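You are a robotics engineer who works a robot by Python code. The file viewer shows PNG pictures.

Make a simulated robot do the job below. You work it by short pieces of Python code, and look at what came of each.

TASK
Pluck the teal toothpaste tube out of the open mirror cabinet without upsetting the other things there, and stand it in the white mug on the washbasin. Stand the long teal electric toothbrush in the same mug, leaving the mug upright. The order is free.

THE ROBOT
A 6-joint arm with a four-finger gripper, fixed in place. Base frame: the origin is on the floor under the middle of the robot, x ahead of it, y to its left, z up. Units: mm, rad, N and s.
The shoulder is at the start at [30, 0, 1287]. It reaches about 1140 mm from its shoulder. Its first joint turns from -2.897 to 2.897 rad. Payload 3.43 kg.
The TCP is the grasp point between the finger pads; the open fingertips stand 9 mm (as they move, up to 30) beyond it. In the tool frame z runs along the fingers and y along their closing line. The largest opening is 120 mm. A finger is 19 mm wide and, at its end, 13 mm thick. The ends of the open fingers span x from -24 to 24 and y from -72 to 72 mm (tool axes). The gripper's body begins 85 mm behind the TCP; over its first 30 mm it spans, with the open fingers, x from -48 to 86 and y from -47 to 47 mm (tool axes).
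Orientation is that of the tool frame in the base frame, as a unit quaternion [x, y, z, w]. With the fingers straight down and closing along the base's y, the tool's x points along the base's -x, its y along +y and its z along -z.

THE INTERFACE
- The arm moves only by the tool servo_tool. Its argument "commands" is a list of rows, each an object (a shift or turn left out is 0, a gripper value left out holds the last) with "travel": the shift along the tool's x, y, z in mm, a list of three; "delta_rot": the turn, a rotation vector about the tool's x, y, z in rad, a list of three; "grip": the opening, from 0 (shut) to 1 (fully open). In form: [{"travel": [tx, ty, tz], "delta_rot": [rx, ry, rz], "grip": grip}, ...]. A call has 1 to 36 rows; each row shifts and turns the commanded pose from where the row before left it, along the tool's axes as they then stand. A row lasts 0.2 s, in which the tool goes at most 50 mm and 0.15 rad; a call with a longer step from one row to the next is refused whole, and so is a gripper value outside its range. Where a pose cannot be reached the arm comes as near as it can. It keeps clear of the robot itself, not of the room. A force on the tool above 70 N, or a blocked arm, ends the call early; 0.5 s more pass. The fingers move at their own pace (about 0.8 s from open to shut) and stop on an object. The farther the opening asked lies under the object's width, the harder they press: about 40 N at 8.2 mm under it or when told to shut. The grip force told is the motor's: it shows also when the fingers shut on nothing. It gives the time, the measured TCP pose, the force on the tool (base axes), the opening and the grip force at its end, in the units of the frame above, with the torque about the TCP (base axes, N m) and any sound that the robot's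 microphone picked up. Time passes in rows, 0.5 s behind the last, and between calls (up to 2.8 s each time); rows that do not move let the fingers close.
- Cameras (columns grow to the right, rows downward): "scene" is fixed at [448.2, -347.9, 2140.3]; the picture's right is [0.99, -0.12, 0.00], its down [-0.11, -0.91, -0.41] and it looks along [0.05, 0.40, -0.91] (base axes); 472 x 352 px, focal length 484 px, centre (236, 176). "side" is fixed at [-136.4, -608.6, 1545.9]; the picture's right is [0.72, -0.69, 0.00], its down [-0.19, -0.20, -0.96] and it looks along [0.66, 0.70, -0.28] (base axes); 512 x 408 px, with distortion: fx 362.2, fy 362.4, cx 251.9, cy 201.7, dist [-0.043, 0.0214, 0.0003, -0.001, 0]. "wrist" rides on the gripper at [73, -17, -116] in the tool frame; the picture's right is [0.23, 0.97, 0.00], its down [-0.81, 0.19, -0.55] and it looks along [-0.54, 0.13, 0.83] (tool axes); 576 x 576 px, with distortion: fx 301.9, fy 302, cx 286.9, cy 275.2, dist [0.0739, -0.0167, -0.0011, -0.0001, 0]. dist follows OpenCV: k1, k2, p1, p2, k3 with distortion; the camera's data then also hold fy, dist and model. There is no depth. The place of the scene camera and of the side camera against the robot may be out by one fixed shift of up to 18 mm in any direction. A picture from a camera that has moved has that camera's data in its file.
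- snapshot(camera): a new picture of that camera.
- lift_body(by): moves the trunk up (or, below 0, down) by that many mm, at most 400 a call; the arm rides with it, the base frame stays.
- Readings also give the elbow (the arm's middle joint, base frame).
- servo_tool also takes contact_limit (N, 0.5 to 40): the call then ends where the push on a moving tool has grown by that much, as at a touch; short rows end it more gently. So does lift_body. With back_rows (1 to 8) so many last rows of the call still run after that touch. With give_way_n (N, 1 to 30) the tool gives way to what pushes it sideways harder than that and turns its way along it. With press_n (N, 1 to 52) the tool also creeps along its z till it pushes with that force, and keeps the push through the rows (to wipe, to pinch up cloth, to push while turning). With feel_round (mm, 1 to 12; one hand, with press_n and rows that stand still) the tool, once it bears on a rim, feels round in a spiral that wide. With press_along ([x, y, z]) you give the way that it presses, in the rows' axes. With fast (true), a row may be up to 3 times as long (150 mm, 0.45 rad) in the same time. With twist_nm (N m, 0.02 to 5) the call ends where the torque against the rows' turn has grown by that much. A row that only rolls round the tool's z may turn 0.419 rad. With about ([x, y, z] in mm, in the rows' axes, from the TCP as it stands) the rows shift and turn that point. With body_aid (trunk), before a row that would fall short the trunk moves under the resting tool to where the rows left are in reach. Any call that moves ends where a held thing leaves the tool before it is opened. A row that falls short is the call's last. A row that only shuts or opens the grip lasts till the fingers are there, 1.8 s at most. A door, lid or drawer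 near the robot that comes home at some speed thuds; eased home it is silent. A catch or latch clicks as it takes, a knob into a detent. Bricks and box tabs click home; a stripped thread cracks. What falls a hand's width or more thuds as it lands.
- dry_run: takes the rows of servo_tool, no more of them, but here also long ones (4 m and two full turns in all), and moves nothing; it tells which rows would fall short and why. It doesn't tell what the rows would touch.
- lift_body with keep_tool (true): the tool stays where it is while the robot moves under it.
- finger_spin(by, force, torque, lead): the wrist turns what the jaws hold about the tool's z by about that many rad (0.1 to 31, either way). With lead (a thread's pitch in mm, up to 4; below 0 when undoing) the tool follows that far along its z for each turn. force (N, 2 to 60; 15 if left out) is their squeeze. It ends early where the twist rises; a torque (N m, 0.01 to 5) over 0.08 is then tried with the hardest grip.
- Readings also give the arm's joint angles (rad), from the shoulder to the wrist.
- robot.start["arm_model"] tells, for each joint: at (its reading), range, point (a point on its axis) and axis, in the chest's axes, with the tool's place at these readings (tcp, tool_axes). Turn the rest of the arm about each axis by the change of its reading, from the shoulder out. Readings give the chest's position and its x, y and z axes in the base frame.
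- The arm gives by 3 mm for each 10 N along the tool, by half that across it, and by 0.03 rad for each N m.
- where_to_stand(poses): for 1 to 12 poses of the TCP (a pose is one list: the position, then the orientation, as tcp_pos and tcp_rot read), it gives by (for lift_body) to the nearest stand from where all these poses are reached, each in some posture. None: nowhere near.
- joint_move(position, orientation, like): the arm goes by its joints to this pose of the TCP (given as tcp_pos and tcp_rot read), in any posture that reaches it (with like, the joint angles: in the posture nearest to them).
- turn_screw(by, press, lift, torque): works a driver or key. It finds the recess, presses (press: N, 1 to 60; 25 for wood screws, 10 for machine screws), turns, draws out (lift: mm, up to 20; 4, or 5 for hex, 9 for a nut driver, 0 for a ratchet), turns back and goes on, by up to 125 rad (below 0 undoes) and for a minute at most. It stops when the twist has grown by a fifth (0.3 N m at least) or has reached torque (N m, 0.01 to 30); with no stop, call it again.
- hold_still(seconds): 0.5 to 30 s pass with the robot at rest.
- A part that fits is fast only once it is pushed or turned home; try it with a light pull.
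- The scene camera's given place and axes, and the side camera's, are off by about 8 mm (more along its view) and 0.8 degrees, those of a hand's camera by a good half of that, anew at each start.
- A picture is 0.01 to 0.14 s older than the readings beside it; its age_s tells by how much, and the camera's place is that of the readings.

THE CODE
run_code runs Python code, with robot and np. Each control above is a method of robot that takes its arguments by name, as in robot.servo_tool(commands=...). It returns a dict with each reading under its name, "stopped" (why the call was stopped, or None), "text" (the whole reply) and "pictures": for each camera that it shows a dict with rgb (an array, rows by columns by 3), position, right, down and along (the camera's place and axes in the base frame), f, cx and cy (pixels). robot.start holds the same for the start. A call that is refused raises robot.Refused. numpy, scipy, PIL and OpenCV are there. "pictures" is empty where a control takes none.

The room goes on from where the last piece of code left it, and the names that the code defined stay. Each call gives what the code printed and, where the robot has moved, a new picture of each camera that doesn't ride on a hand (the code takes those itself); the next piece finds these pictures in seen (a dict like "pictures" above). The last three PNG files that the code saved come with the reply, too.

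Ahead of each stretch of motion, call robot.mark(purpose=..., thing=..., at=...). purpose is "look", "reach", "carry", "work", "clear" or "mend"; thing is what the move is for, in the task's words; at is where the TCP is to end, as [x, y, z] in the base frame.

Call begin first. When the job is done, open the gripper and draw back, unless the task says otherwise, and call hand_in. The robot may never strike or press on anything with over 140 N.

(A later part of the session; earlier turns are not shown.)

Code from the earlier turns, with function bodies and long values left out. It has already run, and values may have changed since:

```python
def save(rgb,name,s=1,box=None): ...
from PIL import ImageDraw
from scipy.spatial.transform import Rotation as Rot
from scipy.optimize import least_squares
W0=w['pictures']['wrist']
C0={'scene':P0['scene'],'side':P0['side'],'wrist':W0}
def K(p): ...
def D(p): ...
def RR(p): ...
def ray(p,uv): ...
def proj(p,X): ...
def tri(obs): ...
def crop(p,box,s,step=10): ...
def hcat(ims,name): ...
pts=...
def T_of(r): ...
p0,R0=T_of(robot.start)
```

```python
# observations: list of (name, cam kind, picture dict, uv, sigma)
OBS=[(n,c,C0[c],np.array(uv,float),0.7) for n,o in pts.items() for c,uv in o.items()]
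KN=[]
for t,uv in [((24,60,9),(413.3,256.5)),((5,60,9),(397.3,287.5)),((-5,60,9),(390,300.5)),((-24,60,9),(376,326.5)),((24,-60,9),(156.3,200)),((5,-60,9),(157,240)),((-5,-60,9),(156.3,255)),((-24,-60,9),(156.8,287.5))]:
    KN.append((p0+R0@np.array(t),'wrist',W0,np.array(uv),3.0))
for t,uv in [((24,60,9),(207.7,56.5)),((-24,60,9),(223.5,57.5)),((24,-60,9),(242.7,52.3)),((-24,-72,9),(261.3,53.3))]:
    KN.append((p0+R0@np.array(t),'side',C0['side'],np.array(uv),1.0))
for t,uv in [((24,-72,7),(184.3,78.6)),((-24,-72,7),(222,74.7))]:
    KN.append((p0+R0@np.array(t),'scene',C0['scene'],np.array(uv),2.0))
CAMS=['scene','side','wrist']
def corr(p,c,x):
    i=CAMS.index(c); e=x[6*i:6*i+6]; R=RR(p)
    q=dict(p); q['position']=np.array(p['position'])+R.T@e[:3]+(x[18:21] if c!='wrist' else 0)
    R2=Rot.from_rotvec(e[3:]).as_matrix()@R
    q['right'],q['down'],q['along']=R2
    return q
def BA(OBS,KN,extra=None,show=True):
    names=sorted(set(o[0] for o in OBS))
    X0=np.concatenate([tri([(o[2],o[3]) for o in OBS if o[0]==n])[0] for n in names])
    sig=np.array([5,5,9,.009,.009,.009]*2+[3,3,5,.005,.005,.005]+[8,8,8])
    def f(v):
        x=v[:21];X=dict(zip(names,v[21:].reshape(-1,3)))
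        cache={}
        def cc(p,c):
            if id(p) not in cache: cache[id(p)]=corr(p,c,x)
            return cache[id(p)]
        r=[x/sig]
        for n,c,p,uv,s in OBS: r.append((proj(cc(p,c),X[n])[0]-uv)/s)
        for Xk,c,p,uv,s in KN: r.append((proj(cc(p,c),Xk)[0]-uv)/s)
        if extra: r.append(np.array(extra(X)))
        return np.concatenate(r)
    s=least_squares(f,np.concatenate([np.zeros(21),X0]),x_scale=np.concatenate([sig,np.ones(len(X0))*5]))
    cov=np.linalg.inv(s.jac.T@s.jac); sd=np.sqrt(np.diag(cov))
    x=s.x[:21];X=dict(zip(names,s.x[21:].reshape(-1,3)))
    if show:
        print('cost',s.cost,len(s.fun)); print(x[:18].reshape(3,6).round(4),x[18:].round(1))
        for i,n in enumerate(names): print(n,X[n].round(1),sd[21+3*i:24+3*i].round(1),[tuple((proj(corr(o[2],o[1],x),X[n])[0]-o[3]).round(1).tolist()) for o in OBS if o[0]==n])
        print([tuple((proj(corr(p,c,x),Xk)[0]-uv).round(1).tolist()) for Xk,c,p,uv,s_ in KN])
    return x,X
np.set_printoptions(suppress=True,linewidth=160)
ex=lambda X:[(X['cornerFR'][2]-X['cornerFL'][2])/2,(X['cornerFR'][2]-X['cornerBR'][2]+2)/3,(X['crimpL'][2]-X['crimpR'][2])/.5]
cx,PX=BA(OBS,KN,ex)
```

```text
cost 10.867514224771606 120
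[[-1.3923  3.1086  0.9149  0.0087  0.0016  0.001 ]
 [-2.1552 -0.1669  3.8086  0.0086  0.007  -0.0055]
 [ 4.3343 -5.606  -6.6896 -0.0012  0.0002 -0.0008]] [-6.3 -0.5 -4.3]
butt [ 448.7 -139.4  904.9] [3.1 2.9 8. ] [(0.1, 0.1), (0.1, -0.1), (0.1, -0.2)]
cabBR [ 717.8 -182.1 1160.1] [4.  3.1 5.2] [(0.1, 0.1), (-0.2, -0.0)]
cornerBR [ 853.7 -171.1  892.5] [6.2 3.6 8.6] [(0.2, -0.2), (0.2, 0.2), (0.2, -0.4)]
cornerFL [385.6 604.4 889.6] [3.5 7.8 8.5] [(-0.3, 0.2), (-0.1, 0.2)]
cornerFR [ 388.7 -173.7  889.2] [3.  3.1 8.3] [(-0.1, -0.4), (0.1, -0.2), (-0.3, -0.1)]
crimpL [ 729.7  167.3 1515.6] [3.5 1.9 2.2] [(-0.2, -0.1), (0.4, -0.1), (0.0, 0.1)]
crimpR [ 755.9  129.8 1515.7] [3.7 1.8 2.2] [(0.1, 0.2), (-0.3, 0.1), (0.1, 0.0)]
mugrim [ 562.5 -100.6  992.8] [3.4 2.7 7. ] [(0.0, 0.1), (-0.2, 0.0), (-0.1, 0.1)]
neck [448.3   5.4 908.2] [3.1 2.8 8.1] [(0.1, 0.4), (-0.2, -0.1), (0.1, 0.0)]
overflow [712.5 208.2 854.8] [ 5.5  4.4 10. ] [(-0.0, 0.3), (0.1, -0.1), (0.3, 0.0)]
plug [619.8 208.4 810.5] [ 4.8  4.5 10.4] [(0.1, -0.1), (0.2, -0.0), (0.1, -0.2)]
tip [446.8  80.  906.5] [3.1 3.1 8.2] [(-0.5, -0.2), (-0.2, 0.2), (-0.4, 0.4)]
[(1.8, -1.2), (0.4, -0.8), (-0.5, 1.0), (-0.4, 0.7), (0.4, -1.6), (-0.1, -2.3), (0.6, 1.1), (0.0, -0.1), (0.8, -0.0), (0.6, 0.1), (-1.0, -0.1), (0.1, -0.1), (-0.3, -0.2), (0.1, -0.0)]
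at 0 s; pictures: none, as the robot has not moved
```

```python
CC={c:corr(C0[c],c,cx) for c in C0}
def onplane(p,uv,ax,val):
    o,d=ray(p,np.array(uv,float)); return o+d*(val-o[ax])/d[ax]
def vert(p,uv,xy):
    o,d=ray(p,np.array(uv,float)); t=np.dot(np.array(xy)-o[:2],d[:2])/np.dot(d[:2],d[:2]); return o+t*d
txy=(PX['crimpL']+PX['crimpR'])[:2]/2; print(txy)
S=CC['side'];Wc=CC['wrist'];Sc=CC['scene']
for uv in [(292.2,139.5),(292.2,133.5),(287.2,133.5),(297.2,133.5)]: print('tube',vert(S,uv,txy).round(1))
print('blue',tri([(S,np.array((266.7,133))),(Wc,np.array((361,385)))]))
for uv in [(290,143),(290,146.5),(290,72.5),(290,76),(207,132),(207,76),(380,153),(380,156),(387,65),(387,72),(205,187),(290,208)]: print('shelf',uv,onplane(S,uv,0,718).round(1))
for uv in [(283,337),(283,342.5)]: print('wshelf',onplane(Wc,uv,0,718).round(1))
print('mug scene',[onplane(Sc,uv,2,993).round(1) for uv in [(258.7,265.5),(290.8,265.5),(275,249.5),(275,281.5),(260,265.5),(289.3,265.5)]])
mxy=PX['mugrim'][:2]
print('mug side',[vert(S,uv,mxy).round(1) for uv in [(301,303),(329.7,306),(301.5,335),(326.5,337)]])
print('brush',[onplane(Wc,uv,2,905).round(1) for uv in [(195,83),(193,95),(225,91),(222,103),(240,95.5),(238,107),(255,102),(253.5,110.5)]])
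print('pink',tri([(S,np.array((344.5,139))),(Wc,np.array((184.5,358))),(Sc,np.array((415,143)))]))
print(robot.start['arm_model'])
```

```text
[742.84732749 148.54832007]
tube [ 742.5  149.  1395.7]
tube [ 742.2  149.3 1414.5]
tube [ 731.8  161.1 1414.5]
tube [ 752.2  137.2 1414.7]
blue (array([ 784.05765897,  301.25190763, 1402.19829117]), [array([ 0.4, -0.2]), array([ 0.6, -0.6])])
shelf (290, 143) [ 718.   136.7 1388.1]
shelf (290, 146.5) [ 718.   136.4 1377.2]
shelf (290, 72.5) [ 718.   142.4 1596.5]
shelf (290, 76) [ 718.   142.1 1586.6]
shelf (207, 132) [ 718.   567.8 1391.3]
shelf (207, 76) [ 718.   553.4 1600.9]
shelf (380, 153) [ 718.  -164.8 1391.5]
shelf (380, 156) [ 718.  -165.5 1384. ]
shelf (387, 65) [ 718.  -162.8 1602.4]
shelf (387, 72) [ 718.  -164.3 1586.5]
shelf (205, 187) [ 718.   597.9 1162. ]
shelf (290, 208) [ 718.   130.5 1177.2]
wshelf [ 718.   141.3 1386.6]
wshelf [ 718.   141.5 1399. ]
mug scene [array([524.4, -95.9, 993. ]), array([ 600.2, -105.1,  993. ]), array([568.8, -62. , 993. ]), array([ 557.1, -138.1,  993. ]), array([527.5, -96.2, 993. ]), array([ 596.7, -104.7,  993. ])]
mug side [array([538.9, -70.5, 993.7]), array([ 583.4, -132.7,  992.9]), array([542.1, -74.4, 891.1]), array([ 581.9, -130.3,  893.8])]
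brush [array([ 436.2, -136.4,  905. ]), array([ 460.8, -139.8,  905. ]), array([434.7, -67.7, 905. ]), array([460.2, -72.1, 905. ]), array([435. , -32.4, 905. ]), array([459.2, -33.9, 905. ]), array([439.4,   4.2, 905. ]), array([457.4,   3.6, 905. ])]
pink (array([ 785.54357956,  -12.72261115, 1405.62304512]), [array([-0.7,  0.7]), array([-1.4,  1.2]), array([ 0. , -0.1])])
{'at': [-0.18954, -0.0569, 0.0, 1.09519, -0.00017, 1.5701, 0.19007], 'range': [[-2.86234, 2.86234], [-0.90757, 1.46608], [0.0, 0.0], [0.48869, 2.9147], [-2.86234, 2.86234], [-2.00713, 2.00713], [-3.00197, 3.00197]], 'point': [[28.1, -1.0, -174.2], [27.8, -1.1, 0.8], [20.7, -2.5, 125.4], [3.9, -5.9, 416.1], [338.9, 58.3, 592.5], [437.1, 77.1, 592.7], [437.2, 77.2, 527.7]], 'axis': [[0.0017, 0.0009, -1.0], [0.0, 0.0, 0.0], [0.0, 0.0, 0.0], [0.0, 0.0, 0.0], [0.9821, 0.1885, 0.0018], [-0.1885, 0.9821, 0.0003], [0.0024, 0.0008, -1.0]], 'slides': [False, False, False, False, False, False, False], 'tcp': [437.7, 77.3, 349.7], 'tool_axes': [[-1.0, 0.0005, -0.0024], [0.0005, 1.0, 0.0008], [0.0024, 0.0008, -1.0]]}
at 0 s; pictures: none, as the robot has not moved
```

```python
from scipy.spatial.transform import Slerp
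def Rtool(yaw,tilt,camup):
    y,t=np.radians(yaw),np.radians(tilt)
    z=np.array([np.cos(y)*np.cos(t),np.sin(y)*np.cos(t),-np.sin(t)])
    up=np.array([np.cos(y)*np.sin(t),np.sin(y)*np.sin(t),np.cos(t)])
    x=up if camup else -up
    return np.array([x,np.cross(z,x),z]).T
def rel(pa,Ra,pb,Rb): return dict(travel=(Ra.T@(np.array(pb)-pa)).tolist(),delta_rot=Rot.from_matrix(Ra.T@Rb).as_rotvec().tolist())
def pose(p,R): return list(map(float,p))+Rot.from_matrix(R).as_quat().tolist()
Rg=Rtool(35,20,False)
r=robot.dry_run(commands=[rel(p0,R0,[730,140,1520],Rg)]);print(r)
for cu in (False,True):
  for yaw in (-55,-30,0,35):
    r=robot.where_to_stand(poses=[pose([730,140,1520],Rtool(yaw,20,cu)),pose([550,-100,1025],Rtool(yaw,20,cu))]);print(cu,yaw,r['text'])
print(robot.where_to_stand(poses=[pose([448,-20,922],Rtool(90,90,True))]))
for yaw in (-30,0,30,60,90): print(yaw,robot.where_to_stand(poses=[pose([448,-20,922],Rtool(90,90,True)),pose([545,-100,1025],Rtool(yaw,0,True))])['text'])
```

```text
{'stopped': None, 'text': 'every row is in reach', 'every row is in reach': '', 'pictures': {}}
False -55 by: -200.0
False -30 by: -200.0
False 0 by: None
False 35 by: -200.0
True -55 by: -200.0
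True -30 by: -200.0
True 0 by: None
True 35 by: -200.0
{'stopped': None, 'text': 'by: -100.0', 'by': -100.0, 'pictures': {}}
-30 by: None
0 by: None
30 by: None
60 by: -200.0
90 by: None
at 0 s; pictures: scene, side
```

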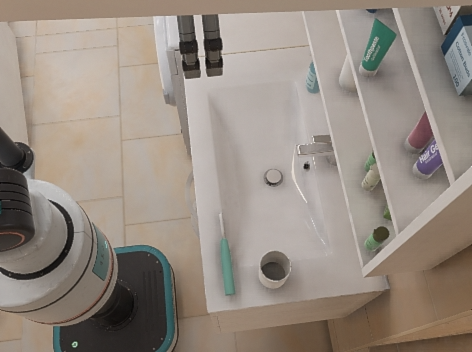

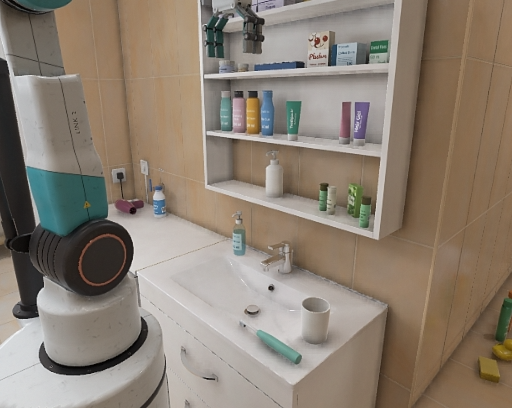

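```python
AM=robot.start['arm_model']; q0=np.array(AM['at']); JP=np.array(AM['point']); JA=np.array(AM['axis']); JR=np.array(AM['range'])
CH=np.array(robot.start['chest position']); CA=np.array(robot.start['chest axes']).T
ay=np.array([-0.1885,0.9821,0.0003])
def setsign(s):
    JA[1]=ay;JA[3]=s*ay
IDX=[0,1,3,4,5,6]
def fk(q,dz=0,allp=False):
    R=np.eye(3);t=np.zeros(3);ps=[]
    for k,i in enumerate(IDX):
        ps.append(R@JP[i]+t)
        Ri=Rot.from_rotvec(JA[i]/np.linalg.norm(JA[i])*(q[k]-q0[i])).as_matrix()
        t=t+R@(JP[i]-Ri@JP[i]);R=R@Ri
    o=CH+[0,0,dz]
    p=o+CA@(R@np.array(AM['tcp'])+t);Rt=CA@R@np.array(AM['tool_axes']).T
    return (p,Rt,[o+CA@a for a in ps]) if allp else (p,Rt)
def ik(p,R,dz,qs):
    def f(q):
        a,b=fk(q,dz);return np.r_[(a-p)/200,Rot.from_matrix(b.T@R).as_rotvec()]
    s=least_squares(f,qs,method='lm');return s.x,s.cost
def marg(q): return np.minimum(q-JR[IDX,0],JR[IDX,1]-q)
Q0=q0[IDX]
for s in (1,-1):
    setsign(s);print('sign',s)
    for p,R in [([448,-20,922],Rtool(90,90,True)),([550,-100,1025],Rtool(35,20,False)),([550,-100,1025],Rtool(0,20,False))]:
        for dz in (0,-100,-200,-270):
            q,c=ik(np.array(p),R,dz,np.array([0,0.8,1.095+s*.9,0.1,.5,0]));print(p,dz,q.round(2),round(c,5),marg(q).min().round(2))
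for p,R in [([448,-20,922],Rtool(90,90,True)),([550,-100,1025],Rtool(35,20,False)),([550,-100,1025],Rtool(0,20,False))]:
    print(robot.dry_run(commands=[rel(p0,R0,p,R)])['text'])
```

```text
sign 1
[448, -20, 922] 0 [ 0.05  0.67  1.98 -0.01 -0.04  1.53] 0.0 0.8
[448, -20, 922] -100 [0.05 0.41 2.02 0.   0.18 1.52] 0.0 0.9
[448, -20, 922] -200 [0.05 0.18 2.   0.   0.42 1.52] 0.0 0.91
[448, -20, 922] -270 [0.05 0.06 1.95 0.   0.6  1.52] 0.0 0.96
[550, -100, 1025] 0 [ 0.61  0.81  1.96 -1.17 -1.28 -0.16] 0.0 0.65
[550, -100, 1025] -100 [ 0.61  0.54  2.04 -1.23 -1.21  0.03] 0.0 0.8
[550, -100, 1025] -200 [ 0.61  0.28  2.05 -1.33 -1.14  0.28] 0.0 0.86
[550, -100, 1025] -270 [ 0.61  0.13  2.03 -1.41 -1.1   0.48] 0.0 0.89
[550, -100, 1025] 0 [ 0.33  0.78  2.18 -0.31 -1.55 -0.11] 0.0 0.46
[550, -100, 1025] -100 [ 0.33  0.43  2.27 -0.32 -1.31 -0.03] 0.0 0.64
[550, -100, 1025] -200 [ 0.33  0.09  2.29 -0.37 -1.01  0.08] 0.0 0.62
[550, -100, 1025] -270 [ 0.33 -0.1   2.26 -0.44 -0.81  0.2 ] 0.0 0.65
sign -1
[448, -20, 922] 0 [ 0.05  0.67  0.21 -0.01 -0.04  1.53] 0.0 -0.27
[448, -20, 922] -100 [0.05 0.41 0.17 0.   0.18 1.52] 0.0 -0.32
[448, -20, 922] -200 [0.05 0.18 0.19 0.   0.42 1.52] 0.0 -0.3
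[448, -20, 922] -270 [0.05 0.06 0.24 0.   0.6  1.52] 0.0 -0.25
[550, -100, 1025] 0 [ 0.61  0.81  0.23 -1.17 -1.28 -0.16] 0.0 -0.26
[550, -100, 1025] -100 [ 0.61  0.54  0.15 -1.23 -1.21  0.03] 0.0 -0.33
[550, -100, 1025] -200 [ 0.61  0.28  0.14 -1.33 -1.14  0.28] 0.0 -0.35
[550, -100, 1025] -270 [ 0.61  0.13  0.16 -1.41 -1.1   0.48] 0.0 -0.33
[550, -100, 1025] 0 [ 0.33  0.78  0.01 -0.31 -1.55 -0.11] 0.0 -0.48
[550, -100, 1025] -100 [ 0.33  0.43 -0.08 -0.32 -1.31 -0.03] 0.0 -0.57
[550, -100, 1025] -200 [ 0.33  0.09 -0.1  -0.37 -1.01  0.08] 0.0 -0.59
[550, -100, 1025] -270 [ 0.33 -0.1  -0.07 -0.44 -0.81  0.2 ] 0.0 -0.56
would fall short: row 1 (row 1: joint 3 at its end (1 is at the shoulder); short by 91.0 mm and 0.192 rad; the last pose is in reach with the trunk moved by -100.0 mm; with body_aid the robot looks for a place from which the rows are in reach)
would fall short: row 1 (row 1: joint 3 at its end (1 is at the shoulder); short by 134.0 mm and 0.279 rad; the last pose is in reach with the trunk moved by -200.0 mm; with body_aid the robot looks for a place from which the rows are in reach)
would fall short: row 1 (row 1: joint 3 at its end (1 is at the shoulder); short by 150.0 mm and 0.297 rad; the last pose is in reach with the trunk moved by -200.0 mm; with body_aid the robot looks for a place from which the rows are in reach)
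at 0 s; pictures: scene, side
```

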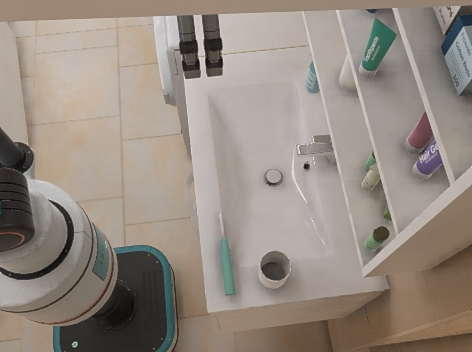

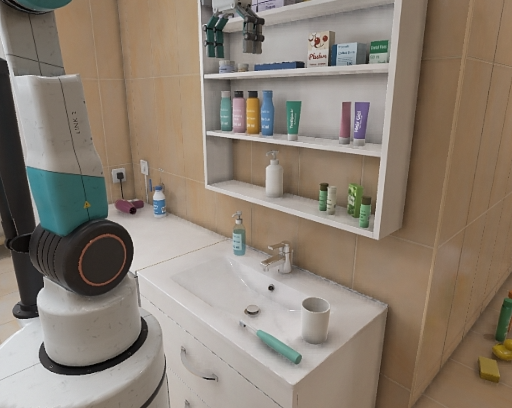

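```python
setsign(1)
for q2 in (-0.3,0,0.3,0.6,0.9):
    for e in (0.3,0.6,1.5,1.8,2.0,2.2,2.4):
        p,R=fk([-0.19,q2,e,0,0.6,0.19])
        print(q2,e,p.round(0),robot.dry_run(commands=[rel(p0,R0,p,R)])['text'][:130].replace('would fall short: row 1 (row 1: ',''))
```

```text
-0.3 0.3 [ 198.   32. 2256.] the arm would meet the robot's body; short by 613.0 mm and 1.833 rad; no clear posture reaches the
-0.3 0.6 [ 351.   61. 2144.] the arm would meet the robot's body; short by 454.0 mm and 1.501 rad; the last pose is in reach wi
-0.3 1.5 [ 538.   97. 1618.] every row is in reach
-0.3 1.8 [ 491.   88. 1432.] every row is in reach
-0.3 2.0 [ 431.   76. 1320.] every row is in reach
-0.3 2.2 [ 349.   61. 1222.] every row is in reach
-0.3 2.4 [ 251.   42. 1142.] every row is in reach
0 0.3 [ 472.   84. 2163.] the arm would meet the robot's body; short by 442.0 mm and 1.431 rad; the last pose is in reach wi
0 0.6 [ 586.  106. 2010.] the arm would meet the robot's body; short by 234.0 mm and 0.82 rad; the last pose is in reach wit
0 1.5 [ 612.  111. 1451.] every row is in reach
0 1.8 [ 513.   92. 1287.] every row is in reach
0 2.0 [ 423.   75. 1198.] every row is in reach
0 2.2 [ 316.   54. 1129.] every row is in reach
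0 2.4 [ 199.   32. 1082.] joint 3 at its end (1 is at the shoulder); short by 13.0 mm and 0.0 rad; the last pose is in reach
0.3 0.3 [ 706.  129. 1991.] joint 3 at its end (1 is at the shoulder); short by 102.0 mm and 0.314 rad; the last pose is in re
0.3 0.6 [ 771.  142. 1810.] every row is in reach
0.3 1.5 [ 634.  115. 1268.] every row is in reach
0.3 1.8 [ 492.   88. 1142.] every row is in reach
0.3 2.0 [ 379.   66. 1084.] every row is in reach
0.3 2.2 [ 258.   43. 1050.] joint 3, 5 at its end (1 is at the shoulder); short by 35.0 mm and 0.052 rad; no clear posture rea
0.3 2.4 [ 132.   19. 1041.] joint 5 at its end (1 is at the shoulder); short by 204.0 mm and 0.244 rad; no clear posture reach
0.6 0.3 [ 881.  163. 1756.] every row is in reach
0.6 0.6 [ 890.  164. 1564.] every row is in reach
0.6 1.5 [ 602.  109. 1088.] every row is in reach
0.6 1.8 [ 429.   76. 1010.] every row is in reach
0.6 2.0 [305.  52. 988.] joint 5 at its end (1 is at the shoulder); short by 118.0 mm and 0.157 rad; no clear posture reach
0.6 2.2 [179.  28. 992.] joint 5 at its end (1 is at the shoulder); short by 274.0 mm and 0.349 rad; no clear posture reach
0.6 2.4 [  56.    4. 1021.] joint 5 at its end (1 is at the shoulder); short by 376.0 mm and 0.541 rad; no clear posture reach
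0.9 0.3 [ 979.  182. 1479.] every row is in reach
0.9 0.6 [ 932.  173. 1293.] every row is in reach
0.9 1.5 [519.  93. 925.] every row is in reach
0.9 1.8 [331.  57. 902.] joint 5 at its end (1 is at the shoulder); short by 222.0 mm and 0.262 rad; no clear posture reach
0.9 2.0 [206.  33. 919.] joint 5 at its end (1 is at the shoulder); short by 354.0 mm and 0.436 rad; no clear posture reach
0.9 2.2 [ 87.  10. 960.] joint 5 at its end (1 is at the shoulder); short by 430.0 mm and 0.646 rad; no clear posture reach
0.9 2.4 [ -22.  -11. 1025.] joint 5 at its end (1 is at the shoulder); short by 482.0 mm and 0.855 rad; no clear posture reach
at 0 s; pictures: scene, side
```

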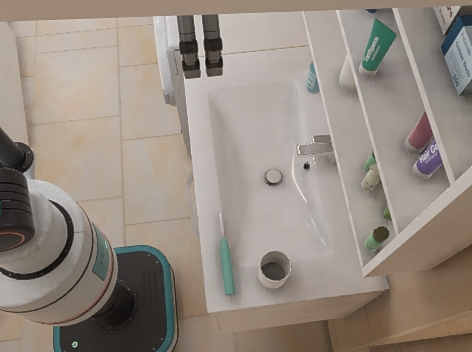

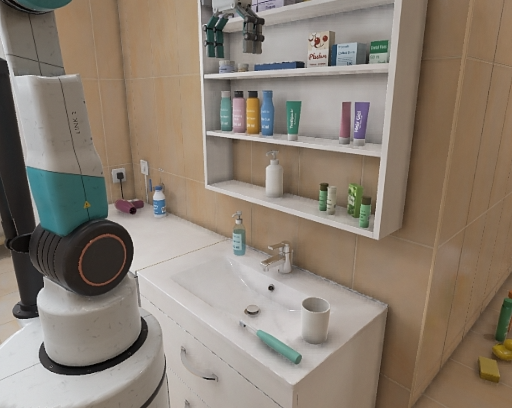

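```python
def ikp(p,R,shz):
    Wc_=np.array(p)-243*R[:,2]; v=Wc_-[31,0,shz]; az=np.arctan2(v[1],v[0]); r=np.hypot(v[0],v[1])-100; d=np.hypot(r,v[2]); a=np.arctan2(r,v[2])
    q3=a+np.arccos((384**2+d*d-416**2)/(2*384*d)); q2=a-np.arccos((416**2+d*d-384**2)/(2*416*d))
    Rl=Rot.from_euler('z',-az).as_matrix()@R@Rtool(0,0,False).T
    e=Rot.from_matrix(Rl).as_euler('XYX')
    return np.r_[-az,q2,q3,e].round(2),Wc_.round(0)
print(ikp(p0,R0,1286))
for n,p,R in [('pre',[650,281,1515],Rtool(-55,0,False)),('grasp',[734,161,1515],Rtool(-55,0,False)),('mid',[600,100,1350],Rtool(-55,0,False)),('mug',[566,-79,1020],Rtool(-55,0,False)),('mug50',[566,-79,1020],Rtool(-48,0,False)),('brush',[448,-15,922],Rtool(90,90,True)),('bm60',[540,-125,1022],Rtool(60,0,True)),('bm45',[540,-125,1022],Rtool(45,0,True))]:
    print(n,*ikp(p,R,1286-260))
# mug floor
def circ(c,r,z,n=60): 
    a=np.linspace(0,2*np.pi,n);return np.c_[c[0]+r*np.cos(a),c[1]+r*np.sin(a),np.full(n,z)]
def over(p,box,s,curves,step=10):
    im=crop(p,box,s,step);d=ImageDraw.Draw(im)
    for X,col in curves:
        for u,v in proj(p,X):
            x,y=(u-box[0]+.5)*s,(v-box[1]+.5)*s;d.ellipse([x-1.5,y-1.5,x+1.5,y+1.5],fill=col)
    return im
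cur=[(circ(mxy,38,993),'blue'),(circ(mxy,35,890),'lime'),(circ(mxy,32,897),'yellow')]
hcat([over(Sc,(250,243,298,295),11,cur),over(S,(293,290,338,350),11,cur),over(Wc,(177,122,228,175),11,cur)],'a.png')
```

```text
(array([-0.19, -0.05,  1.1 , -0.  ,  1.57,  0.2 ]), array([ 442.,   81., 1876.]))
pre [-0.79  0.56  1.21 -1.57  1.75  1.57] [ 511.  480. 1515.]
grasp [-0.57  0.52  1.23 -1.57  1.53  1.57] [ 595.  360. 1515.]
mid [-0.61  0.12  1.8  -1.57  1.57  1.57] [ 461.  299. 1350.]
mug [-0.29  0.51  2.85 -1.57  1.25  1.57] [ 427.  120. 1020.]
mug50 [-0.27  0.49  2.9  -1.57  1.1   1.57] [ 403.  102. 1020.]
brush [0.04 0.12 2.37 0.   1.57 1.53] [ 448.  -15. 1165.]
bm60 [0.71 0.62 2.68 1.57 1.76 1.57] [ 418. -335. 1022.]
bm45 [0.72 0.54 2.79 1.57 1.51 1.57] [ 368. -297. 1022.]
at 0 s; pictures: a.png
```

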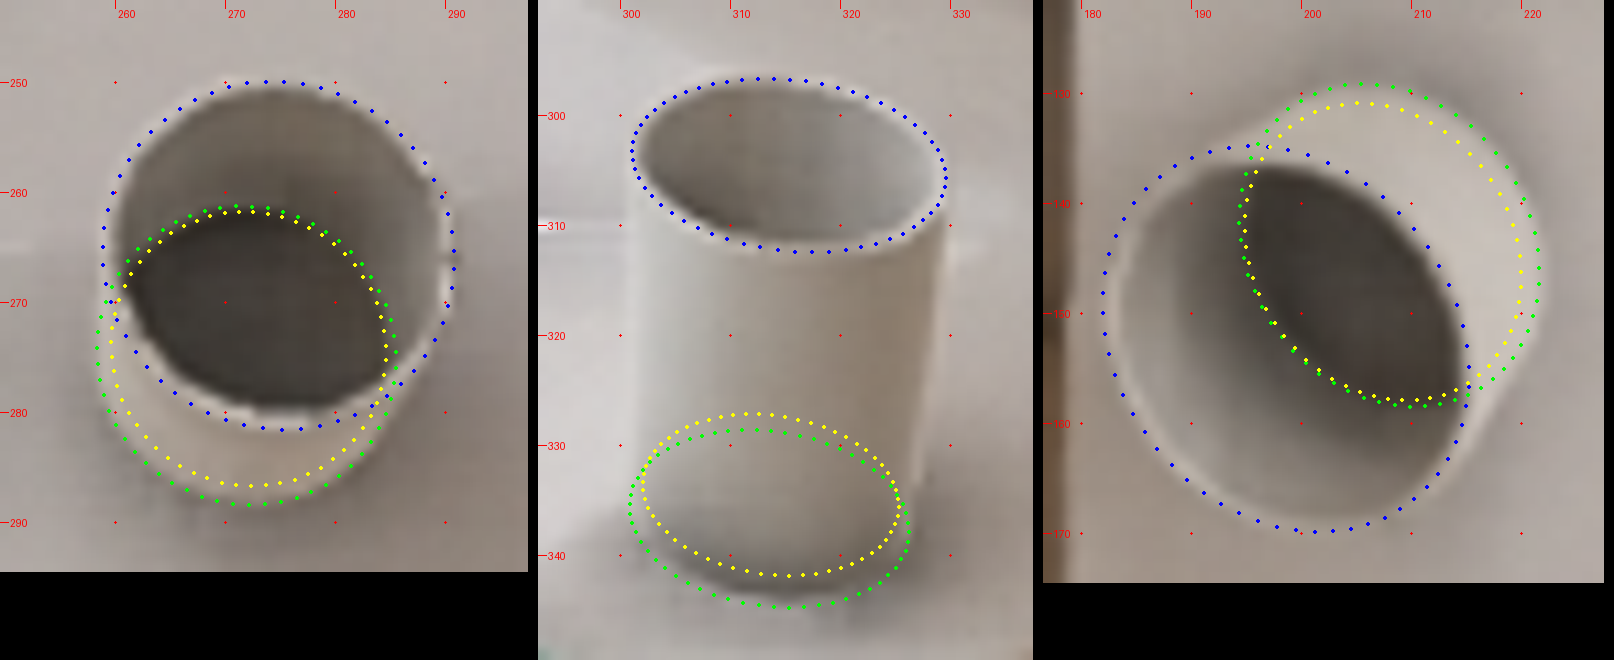

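```python
from scipy.interpolate import CubicSpline, PchipInterpolator
def show(r):
    print({k:r[k] for k in ('stopped','tcp_pos','force','moment','finger_gap','gripper_force','joint angles','trunk travel left (down, up)') if k in r})
    for k in r:
        if k not in robot.start: print(k,r[k])
robot.mark(purpose='reach',thing='teal toothpaste tube',at=[442,80,1373])
st=robot.lift_body(by=-260);show(st)
W1=robot.snapshot(camera='wrist')['pictures']['wrist']; T1=T_of(st)
save(W1['rgb'],'a.png',2)
```

```text
{'stopped': None, 'tcp_pos': [442.6, 80.3, 1373.1], 'force': [0.2, -0.1, -0.2], 'moment': [0.02, 0.01, -0.01], 'finger_gap': 119.8, 'gripper_force': 0.0, 'joint angles': [-0.19, -0.056, 0.0, 1.094, 0.0, 1.571, 0.19], 'trunk travel left (down, up)': [-13.0, 527.0]}
at 4 s; pictures: scene, side, a.png
```

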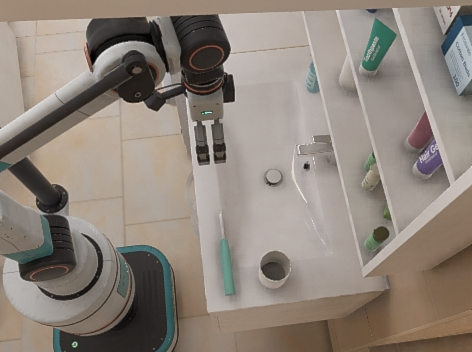

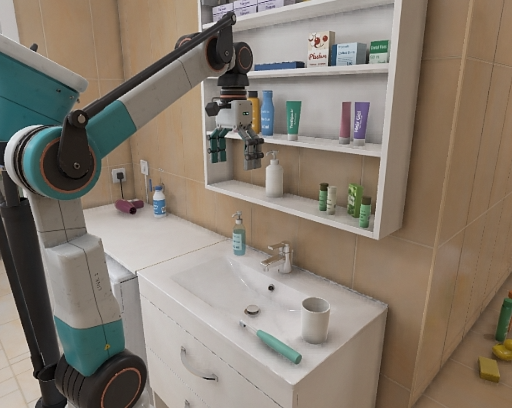

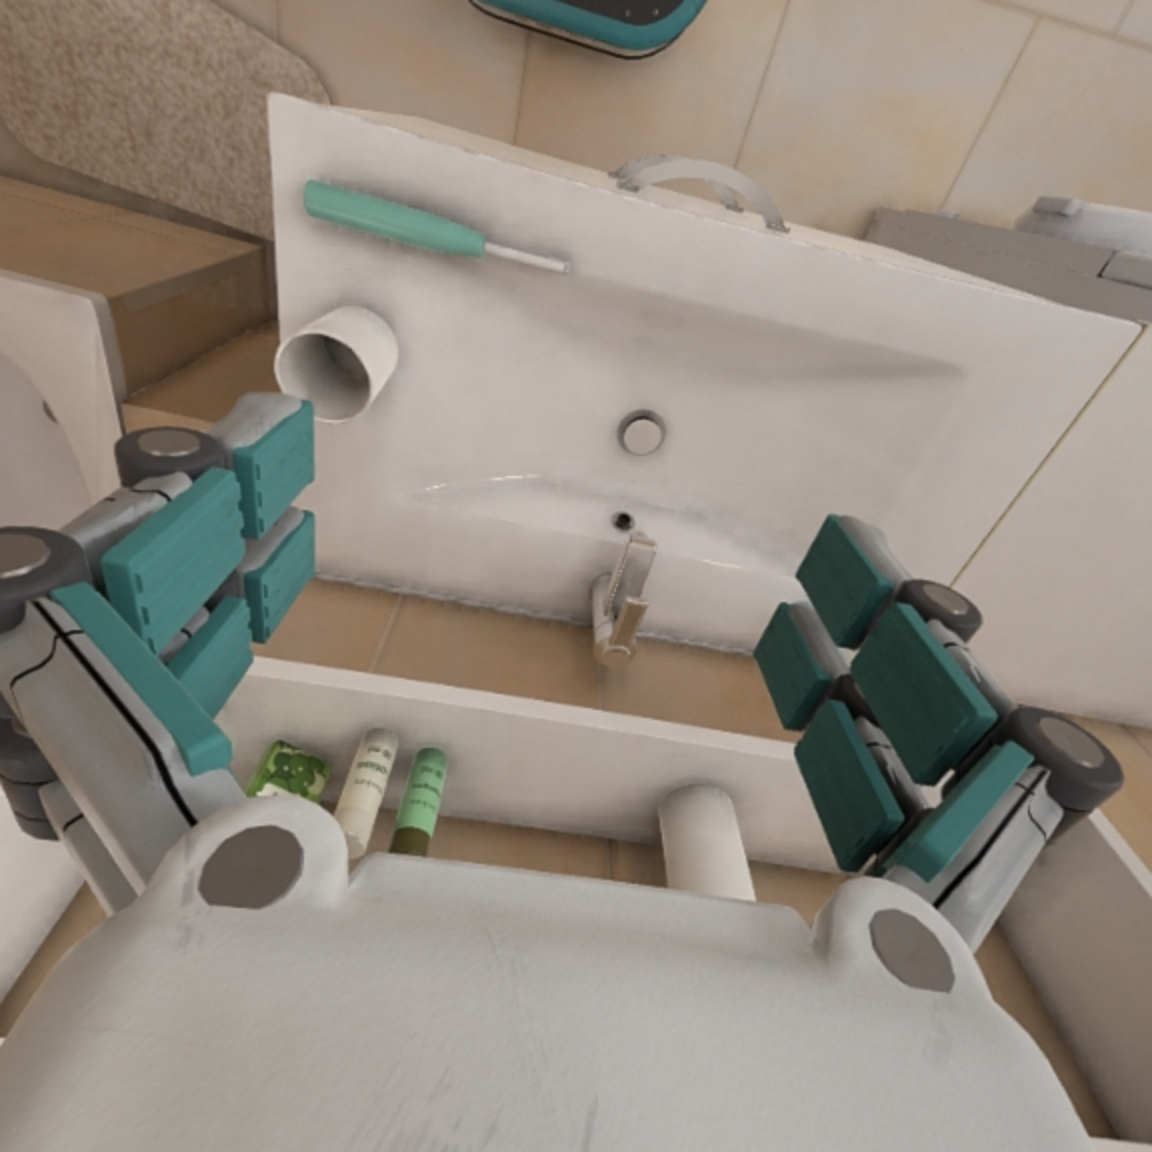

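```python
C1=dict(seen)
hcat([crop(C1['scene'],(135,5,250,175),7),crop(C1['side'],(190,15,285,175),7)],'a.png')
crop(W1,(125,40,345,275),6).save('b.png')
crop(W1,(530,130,576,190),10).save('c.png')
```

```text
at 4 s; pictures: a.png, b.png, c.png
```

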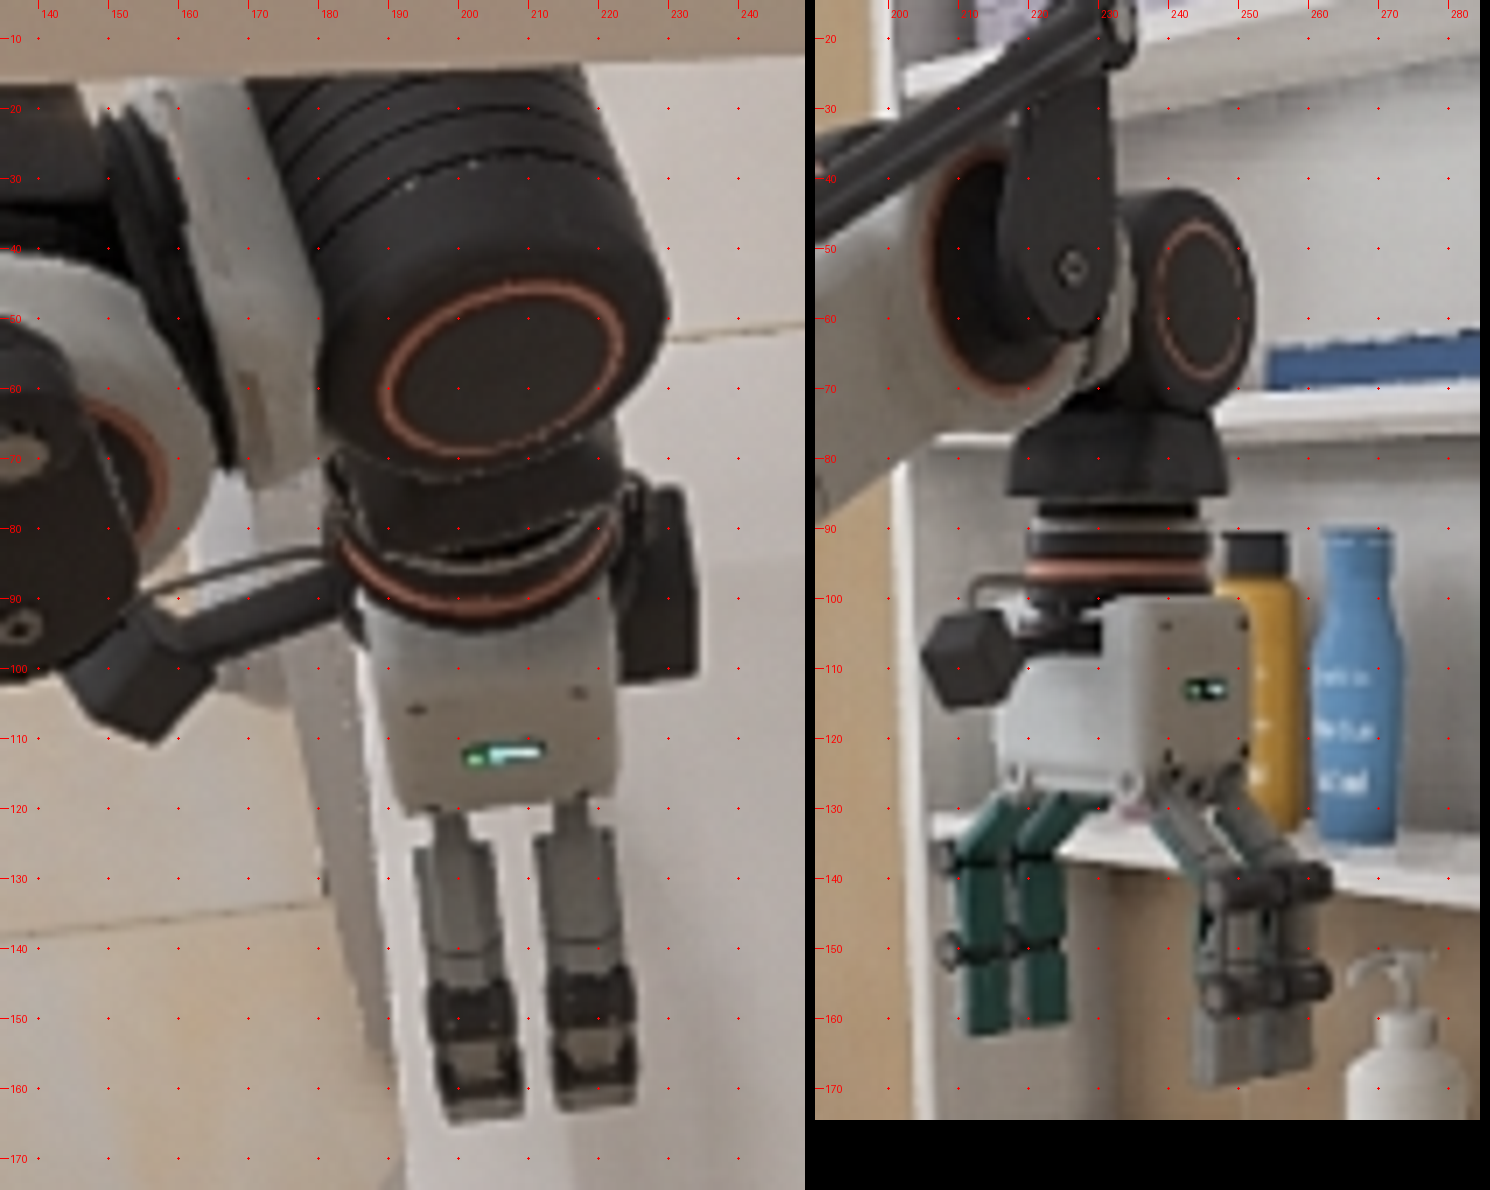

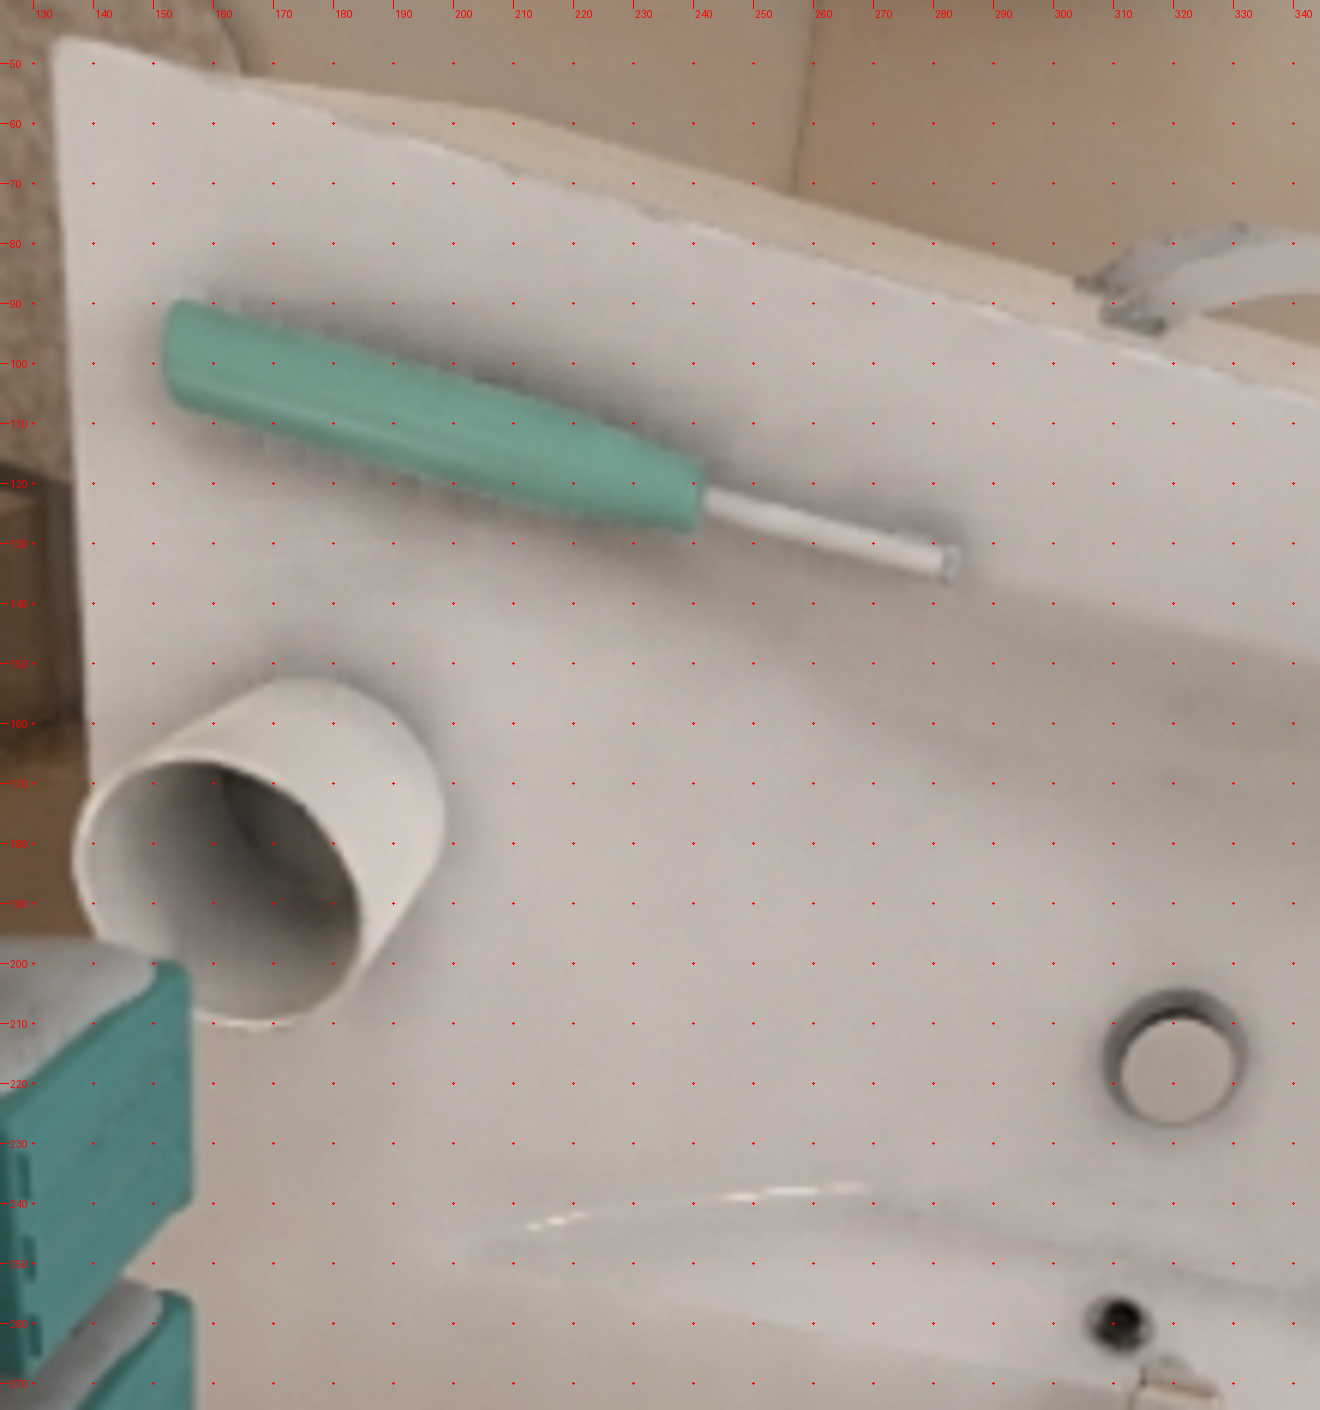

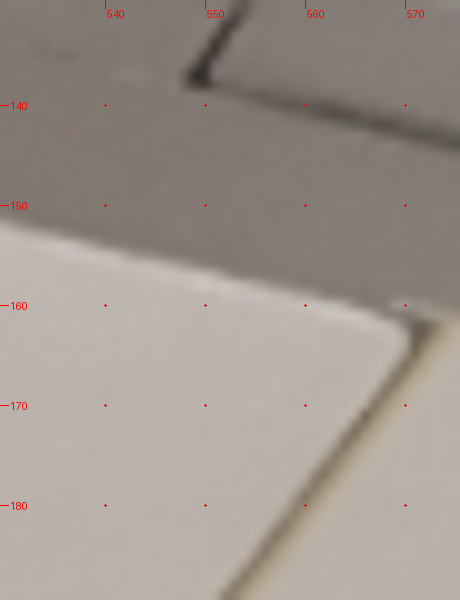

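```python
for n,uv in dict(cornerFR=(133.5,45.3),butt=(153,98.3),neck=(241,122.5),tip=(284.5,133.5),mugrim=(161,188.5),plug=(320.7,218),overflow=(311,260),cornerFL=(571.5,162)).items(): OBS.append((n,'wrist',W1,np.array(uv,float),.7))
for t,uv in [((24,60,9),(211.3,162.5)),((-24,60,9),(225.8,160.5)),((24,-72,9),(246.5,169.7)),((-24,-72,9),(260.6,167.2))]: KN.append((T1[0]+T1[1]@np.array(t),'side',C0['side'],np.array(uv),1.0))
for t,uv in [((24,-72,7),(198.2,165)),((-24,-72,7),(225.2,162))]: KN.append((T1[0]+T1[1]@np.array(t),'scene',C0['scene'],np.array(uv),1.5))
cx,PX=BA(OBS,KN,ex)
def path(way,v=38,wv=0.11,grip=None,n=None,ramp=0.3):
    """smooth rows through waypoints [(p,R),...]; grip=(g0,g1,f0,f1)"""
    Ps=np.array([a for a,b in way],float);Rs=Rot.from_matrix([b for a,b in way])
    seg=[max(np.linalg.norm(Ps[i+1]-Ps[i])/v,(Rs[i].inv()*Rs[i+1]).magnitude()/wv,1e-3) for i in range(len(way)-1)]
    s=np.r_[0,np.cumsum(seg)];L=s[-1]
    cs=PchipInterpolator(s,Ps); rv=PchipInterpolator(s,(Rs[0].inv()*Rs).as_rotvec())
    if n is None:n=max(3,int(np.ceil(L/(1-ramp))))
    tt=np.linspace(0,1,401);vel=np.minimum(1,np.minimum(tt,1-tt)/ramp)+.08;cum=np.r_[0,np.cumsum((vel[1:]+vel[:-1])/2)];cum/=cum[-1]
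    ss=np.interp(np.linspace(0,1,n+1),tt,cum)*L
    poses=[(cs(u),(Rs[0]*Rot.from_rotvec(rv(u))).as_matrix()) for u in ss]
    rows=[rel(*poses[i],*poses[i+1]) for i in range(n)]
    if grip:
        for i,r in enumerate(rows): r['grip']=float(np.interp((i+1)/n,[grip[2],grip[3]],[grip[0],grip[1]]))
    return rows,poses
def info(rows): print(len(rows),'rows; max',round(max(np.linalg.norm(r['travel']) for r in rows),1),round(max(np.linalg.norm(r['delta_rot']) for r in rows),3),robot.dry_run(commands=rows)['text'])
ttop=(PX['crimpL']+PX['crimpR'])/2; d=PX['crimpR']-PX['crimpL']; print(ttop,np.degrees(np.arctan2(d[1],d[0])))
Rg=Rtool(-55,5,False); hz=np.array([np.cos(np.radians(-55)),np.sin(np.radians(-55)),0])
pre=ttop-hz*95+[0,0,2]
rows,poses=path([T1,(pre-hz*45+[-15,-15,-8],Rtool(-55,10,False)),(pre,Rg)],grip=(1,.4,.1,.7));info(rows)
for p,R in poses[::2]: print(p.round(0),*ikp(p,R,1026))
print(robot.dry_run(commands=[rel(*T1,pre,Rg),rel(pre,Rg,ttop-hz*15,Rg),rel(ttop-hz*15,Rg,[600,100,1450],Rg),rel(np.array([600,100,1450]),Rg,[566,-79,1140],Rg),rel(np.array([566,-79,1140]),Rg,[566,-79,1015],Rg)])['text'])
```

```text
cost 15.038920679981983 148
[[-1.571   2.1218 -1.1866  0.01   -0.001   0.001 ]
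 [-1.7467  1.2404  2.8838  0.0073  0.0053 -0.0034]
 [ 4.618  -5.9253 -6.5323  0.001   0.0023  0.    ]] [-7.  -0.8 -5. ]
butt [ 451.  -141.5  903.7] [1.7 1.7 3.4] [(0.2, 0.2), (0.3, -0.2), (-0.1, -0.1), (0.3, -0.2)]
cabBR [ 720.1 -183.7 1159.4] [2.6 2.2 3. ] [(0.1, 0.1), (-0.2, -0.0)]
cornerBR [ 857.2 -173.2  891. ] [3.4 2.5 4. ] [(0.3, -0.2), (0.3, 0.3), (0.2, -0.4)]
cornerFL [388.2 605.4 887.7] [2.4 4.2 3.7] [(-0.5, -0.0), (0.5, 0.5), (-0.5, -0.3)]
cornerFR [ 390.4 -175.   887. ] [1.7 1.7 3.3] [(-0.3, -0.5), (-0.1, -0.1), (-0.1, -0.2), (-0.4, 0.2)]
crimpL [ 731.6  167.3 1515.3] [2.3 1.6 1.5] [(-0.2, -0.1), (0.3, 0.0), (-0.0, 0.1)]
crimpR [ 757.9  129.7 1515.4] [2.4 1.6 1.5] [(0.1, 0.2), (-0.4, 0.2), (0.0, 0.1)]
mugrim [ 564.6 -102.2  991.3] [1.9 1.5 3. ] [(-0.0, 0.1), (-0.2, 0.0), (-0.1, 0.1), (0.0, 0.0)]
neck [450.4   3.5 906.8] [1.6 1.5 3.7] [(0.1, 0.5), (-0.1, -0.2), (-0.1, -0.0), (0.3, 0.0)]
overflow [715.4 206.6 853.5] [3.3 2.6 5.4] [(-0.1, 0.4), (0.1, -0.1), (0.2, 0.0), (0.2, 0.1)]
plug [622.7 207.2 808.5] [2.8 2.5 5.6] [(0.0, -0.1), (0.1, 0.0), (0.0, -0.2), (0.0, 0.1)]
tip [449.5  79.2 904.2] [1.6 1.6 4. ] [(-0.3, -0.3), (-0.2, 0.2), (-0.3, 0.7), (-0.1, -0.3)]
[(2.1, -1.1), (0.6, -0.7), (-0.2, 1.1), (-0.3, 0.7), (0.3, -1.7), (-0.1, -2.4), (0.6, 1.0), (0.1, -0.2), (0.5, -0.3), (0.3, -0.1), (-1.4, -0.4), (-0.3, -0.3), (-0.8, -0.4), (-0.5, -0.2), (0.9, 0.5), (0.8, 0.1), (-0.1, 0.6), (0.4, 0.3), (0.3, -0.1), (0.6, -0.0)]
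[ 744.73412581  148.49317903 1515.34860962] -55.01333920016104
24 rows; max 21.3 0.124 would fall short: row 6, 7, 8, 9, 10, 11, 12, 13, 14, 15, 16, 17, 18, 19, 20, 21, 22, 23, 24 (row 6: the arm would meet the robot's body; short by 4.0 mm and 0.017 rad; another posture of the arm reaches the last pose; with body_aid the robot looks for a place from which the rows are in reach)
[ 443.   80. 1373.] [-0.19 -0.05  1.1  -0.    1.57  0.2 ] [ 443.   81. 1616.]
[ 443.   93. 1377.] [-0.24 -0.06  1.09 -0.03  1.54  0.29] [ 434.   98. 1620.]
[ 445.  119. 1387.] [-0.34 -0.07  1.06 -0.11  1.48  0.49] [ 415.  137. 1628.]
[ 451.  153. 1402.] [-0.49 -0.05  1.05 -0.27  1.44  0.79] [ 394.  194. 1634.]
[ 465.  188. 1420.] [-0.64  0.01  1.04 -0.47  1.47  1.1 ] [ 379.  261. 1635.]
[ 487.  215. 1438.] [-0.74  0.09  1.06 -0.66  1.53  1.33] [ 379.  319. 1629.]
[ 514.  232. 1455.] [-0.79  0.18  1.08 -0.84  1.61  1.47] [ 392.  365. 1617.]
[ 547.  242. 1471.] [-0.8   0.27  1.1  -1.    1.66  1.54] [ 416.  399. 1602.]
[ 583.  247. 1486.] [-0.79  0.37  1.11 -1.15  1.69  1.58] [ 447.  423. 1584.]
[ 620.  248. 1499.] [-0.77  0.45  1.12 -1.29  1.71  1.59] [ 483.  437. 1566.]
[ 649.  248. 1509.] [-0.75  0.52  1.13 -1.39  1.7   1.59] [ 512.  444. 1552.]
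[ 677.  235. 1515.] [-0.71  0.55  1.13 -1.46  1.67  1.58] [ 538.  433. 1542.]
[ 690.  226. 1517.] [-0.68  0.57  1.14 -1.48  1.64  1.58] [ 551.  425. 1539.]
every row is in reach
at 4 s; pictures: scene, side
```

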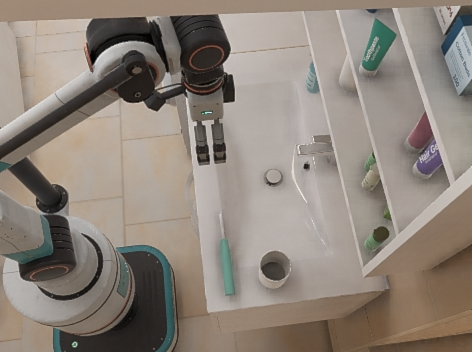

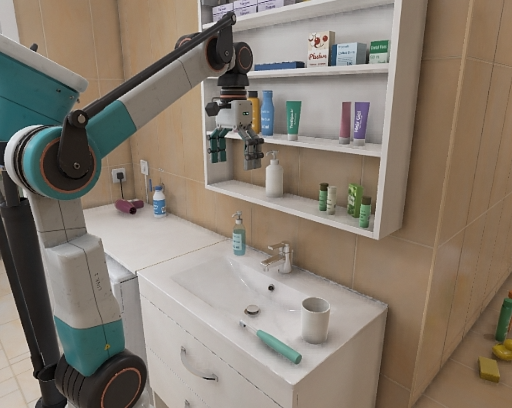

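```python
pre=ttop-hz*100+[0,0,2]
rows,poses=path([T1,(pre,Rg)],grip=(1,.38,.1,.7));info(rows)
def go(rows,**k):
    global st
    t=robot.dry_run(commands=rows)['text']
    assert t.startswith('every row'),t
    st=robot.servo_tool(commands=rows,**k);show(st);return st
robot.mark(purpose='reach',thing='teal toothpaste tube',at=pre.tolist())
go(rows)
W2=robot.snapshot(camera='wrist')['pictures']['wrist']; T2=T_of(st)
print(pre,T2[0],Rot.from_matrix(Rg.T@T2[1]).as_rotvec())
save(W2['rgb'],'a.png',2)
print(proj(corr(W2,'wrist',cx),[PX['crimpL'],PX['crimpR'],[*ttop[:2],1414]]))
```

```text
23 rows; max 19.3 0.103 every row is in reach
{'stopped': None, 'tcp_pos': [685.9, 229.9, 1518.0], 'force': [-0.4, 0.2, -0.2], 'moment': [0.0, -0.01, -0.01], 'finger_gap': 46.0, 'gripper_force': 0.0, 'joint angles': [-0.693, 0.548, 0.0, 1.136, -1.48, 1.649, 1.58], 'trunk travel left (down, up)': [-13.0, 527.0]}
joints allow a turn about the tool's z of [1.396, -4.538]
[ 687.37648218  230.40838346 1517.34860962] [ 685.9  229.9 1518. ] [-0.00024756  0.00256938 -0.00211106]
[[282.1403605  223.49669238]
 [281.72246907 205.28952677]
 [319.85324481  48.23604585]]
at 9 s; pictures: scene, side, a.png
```

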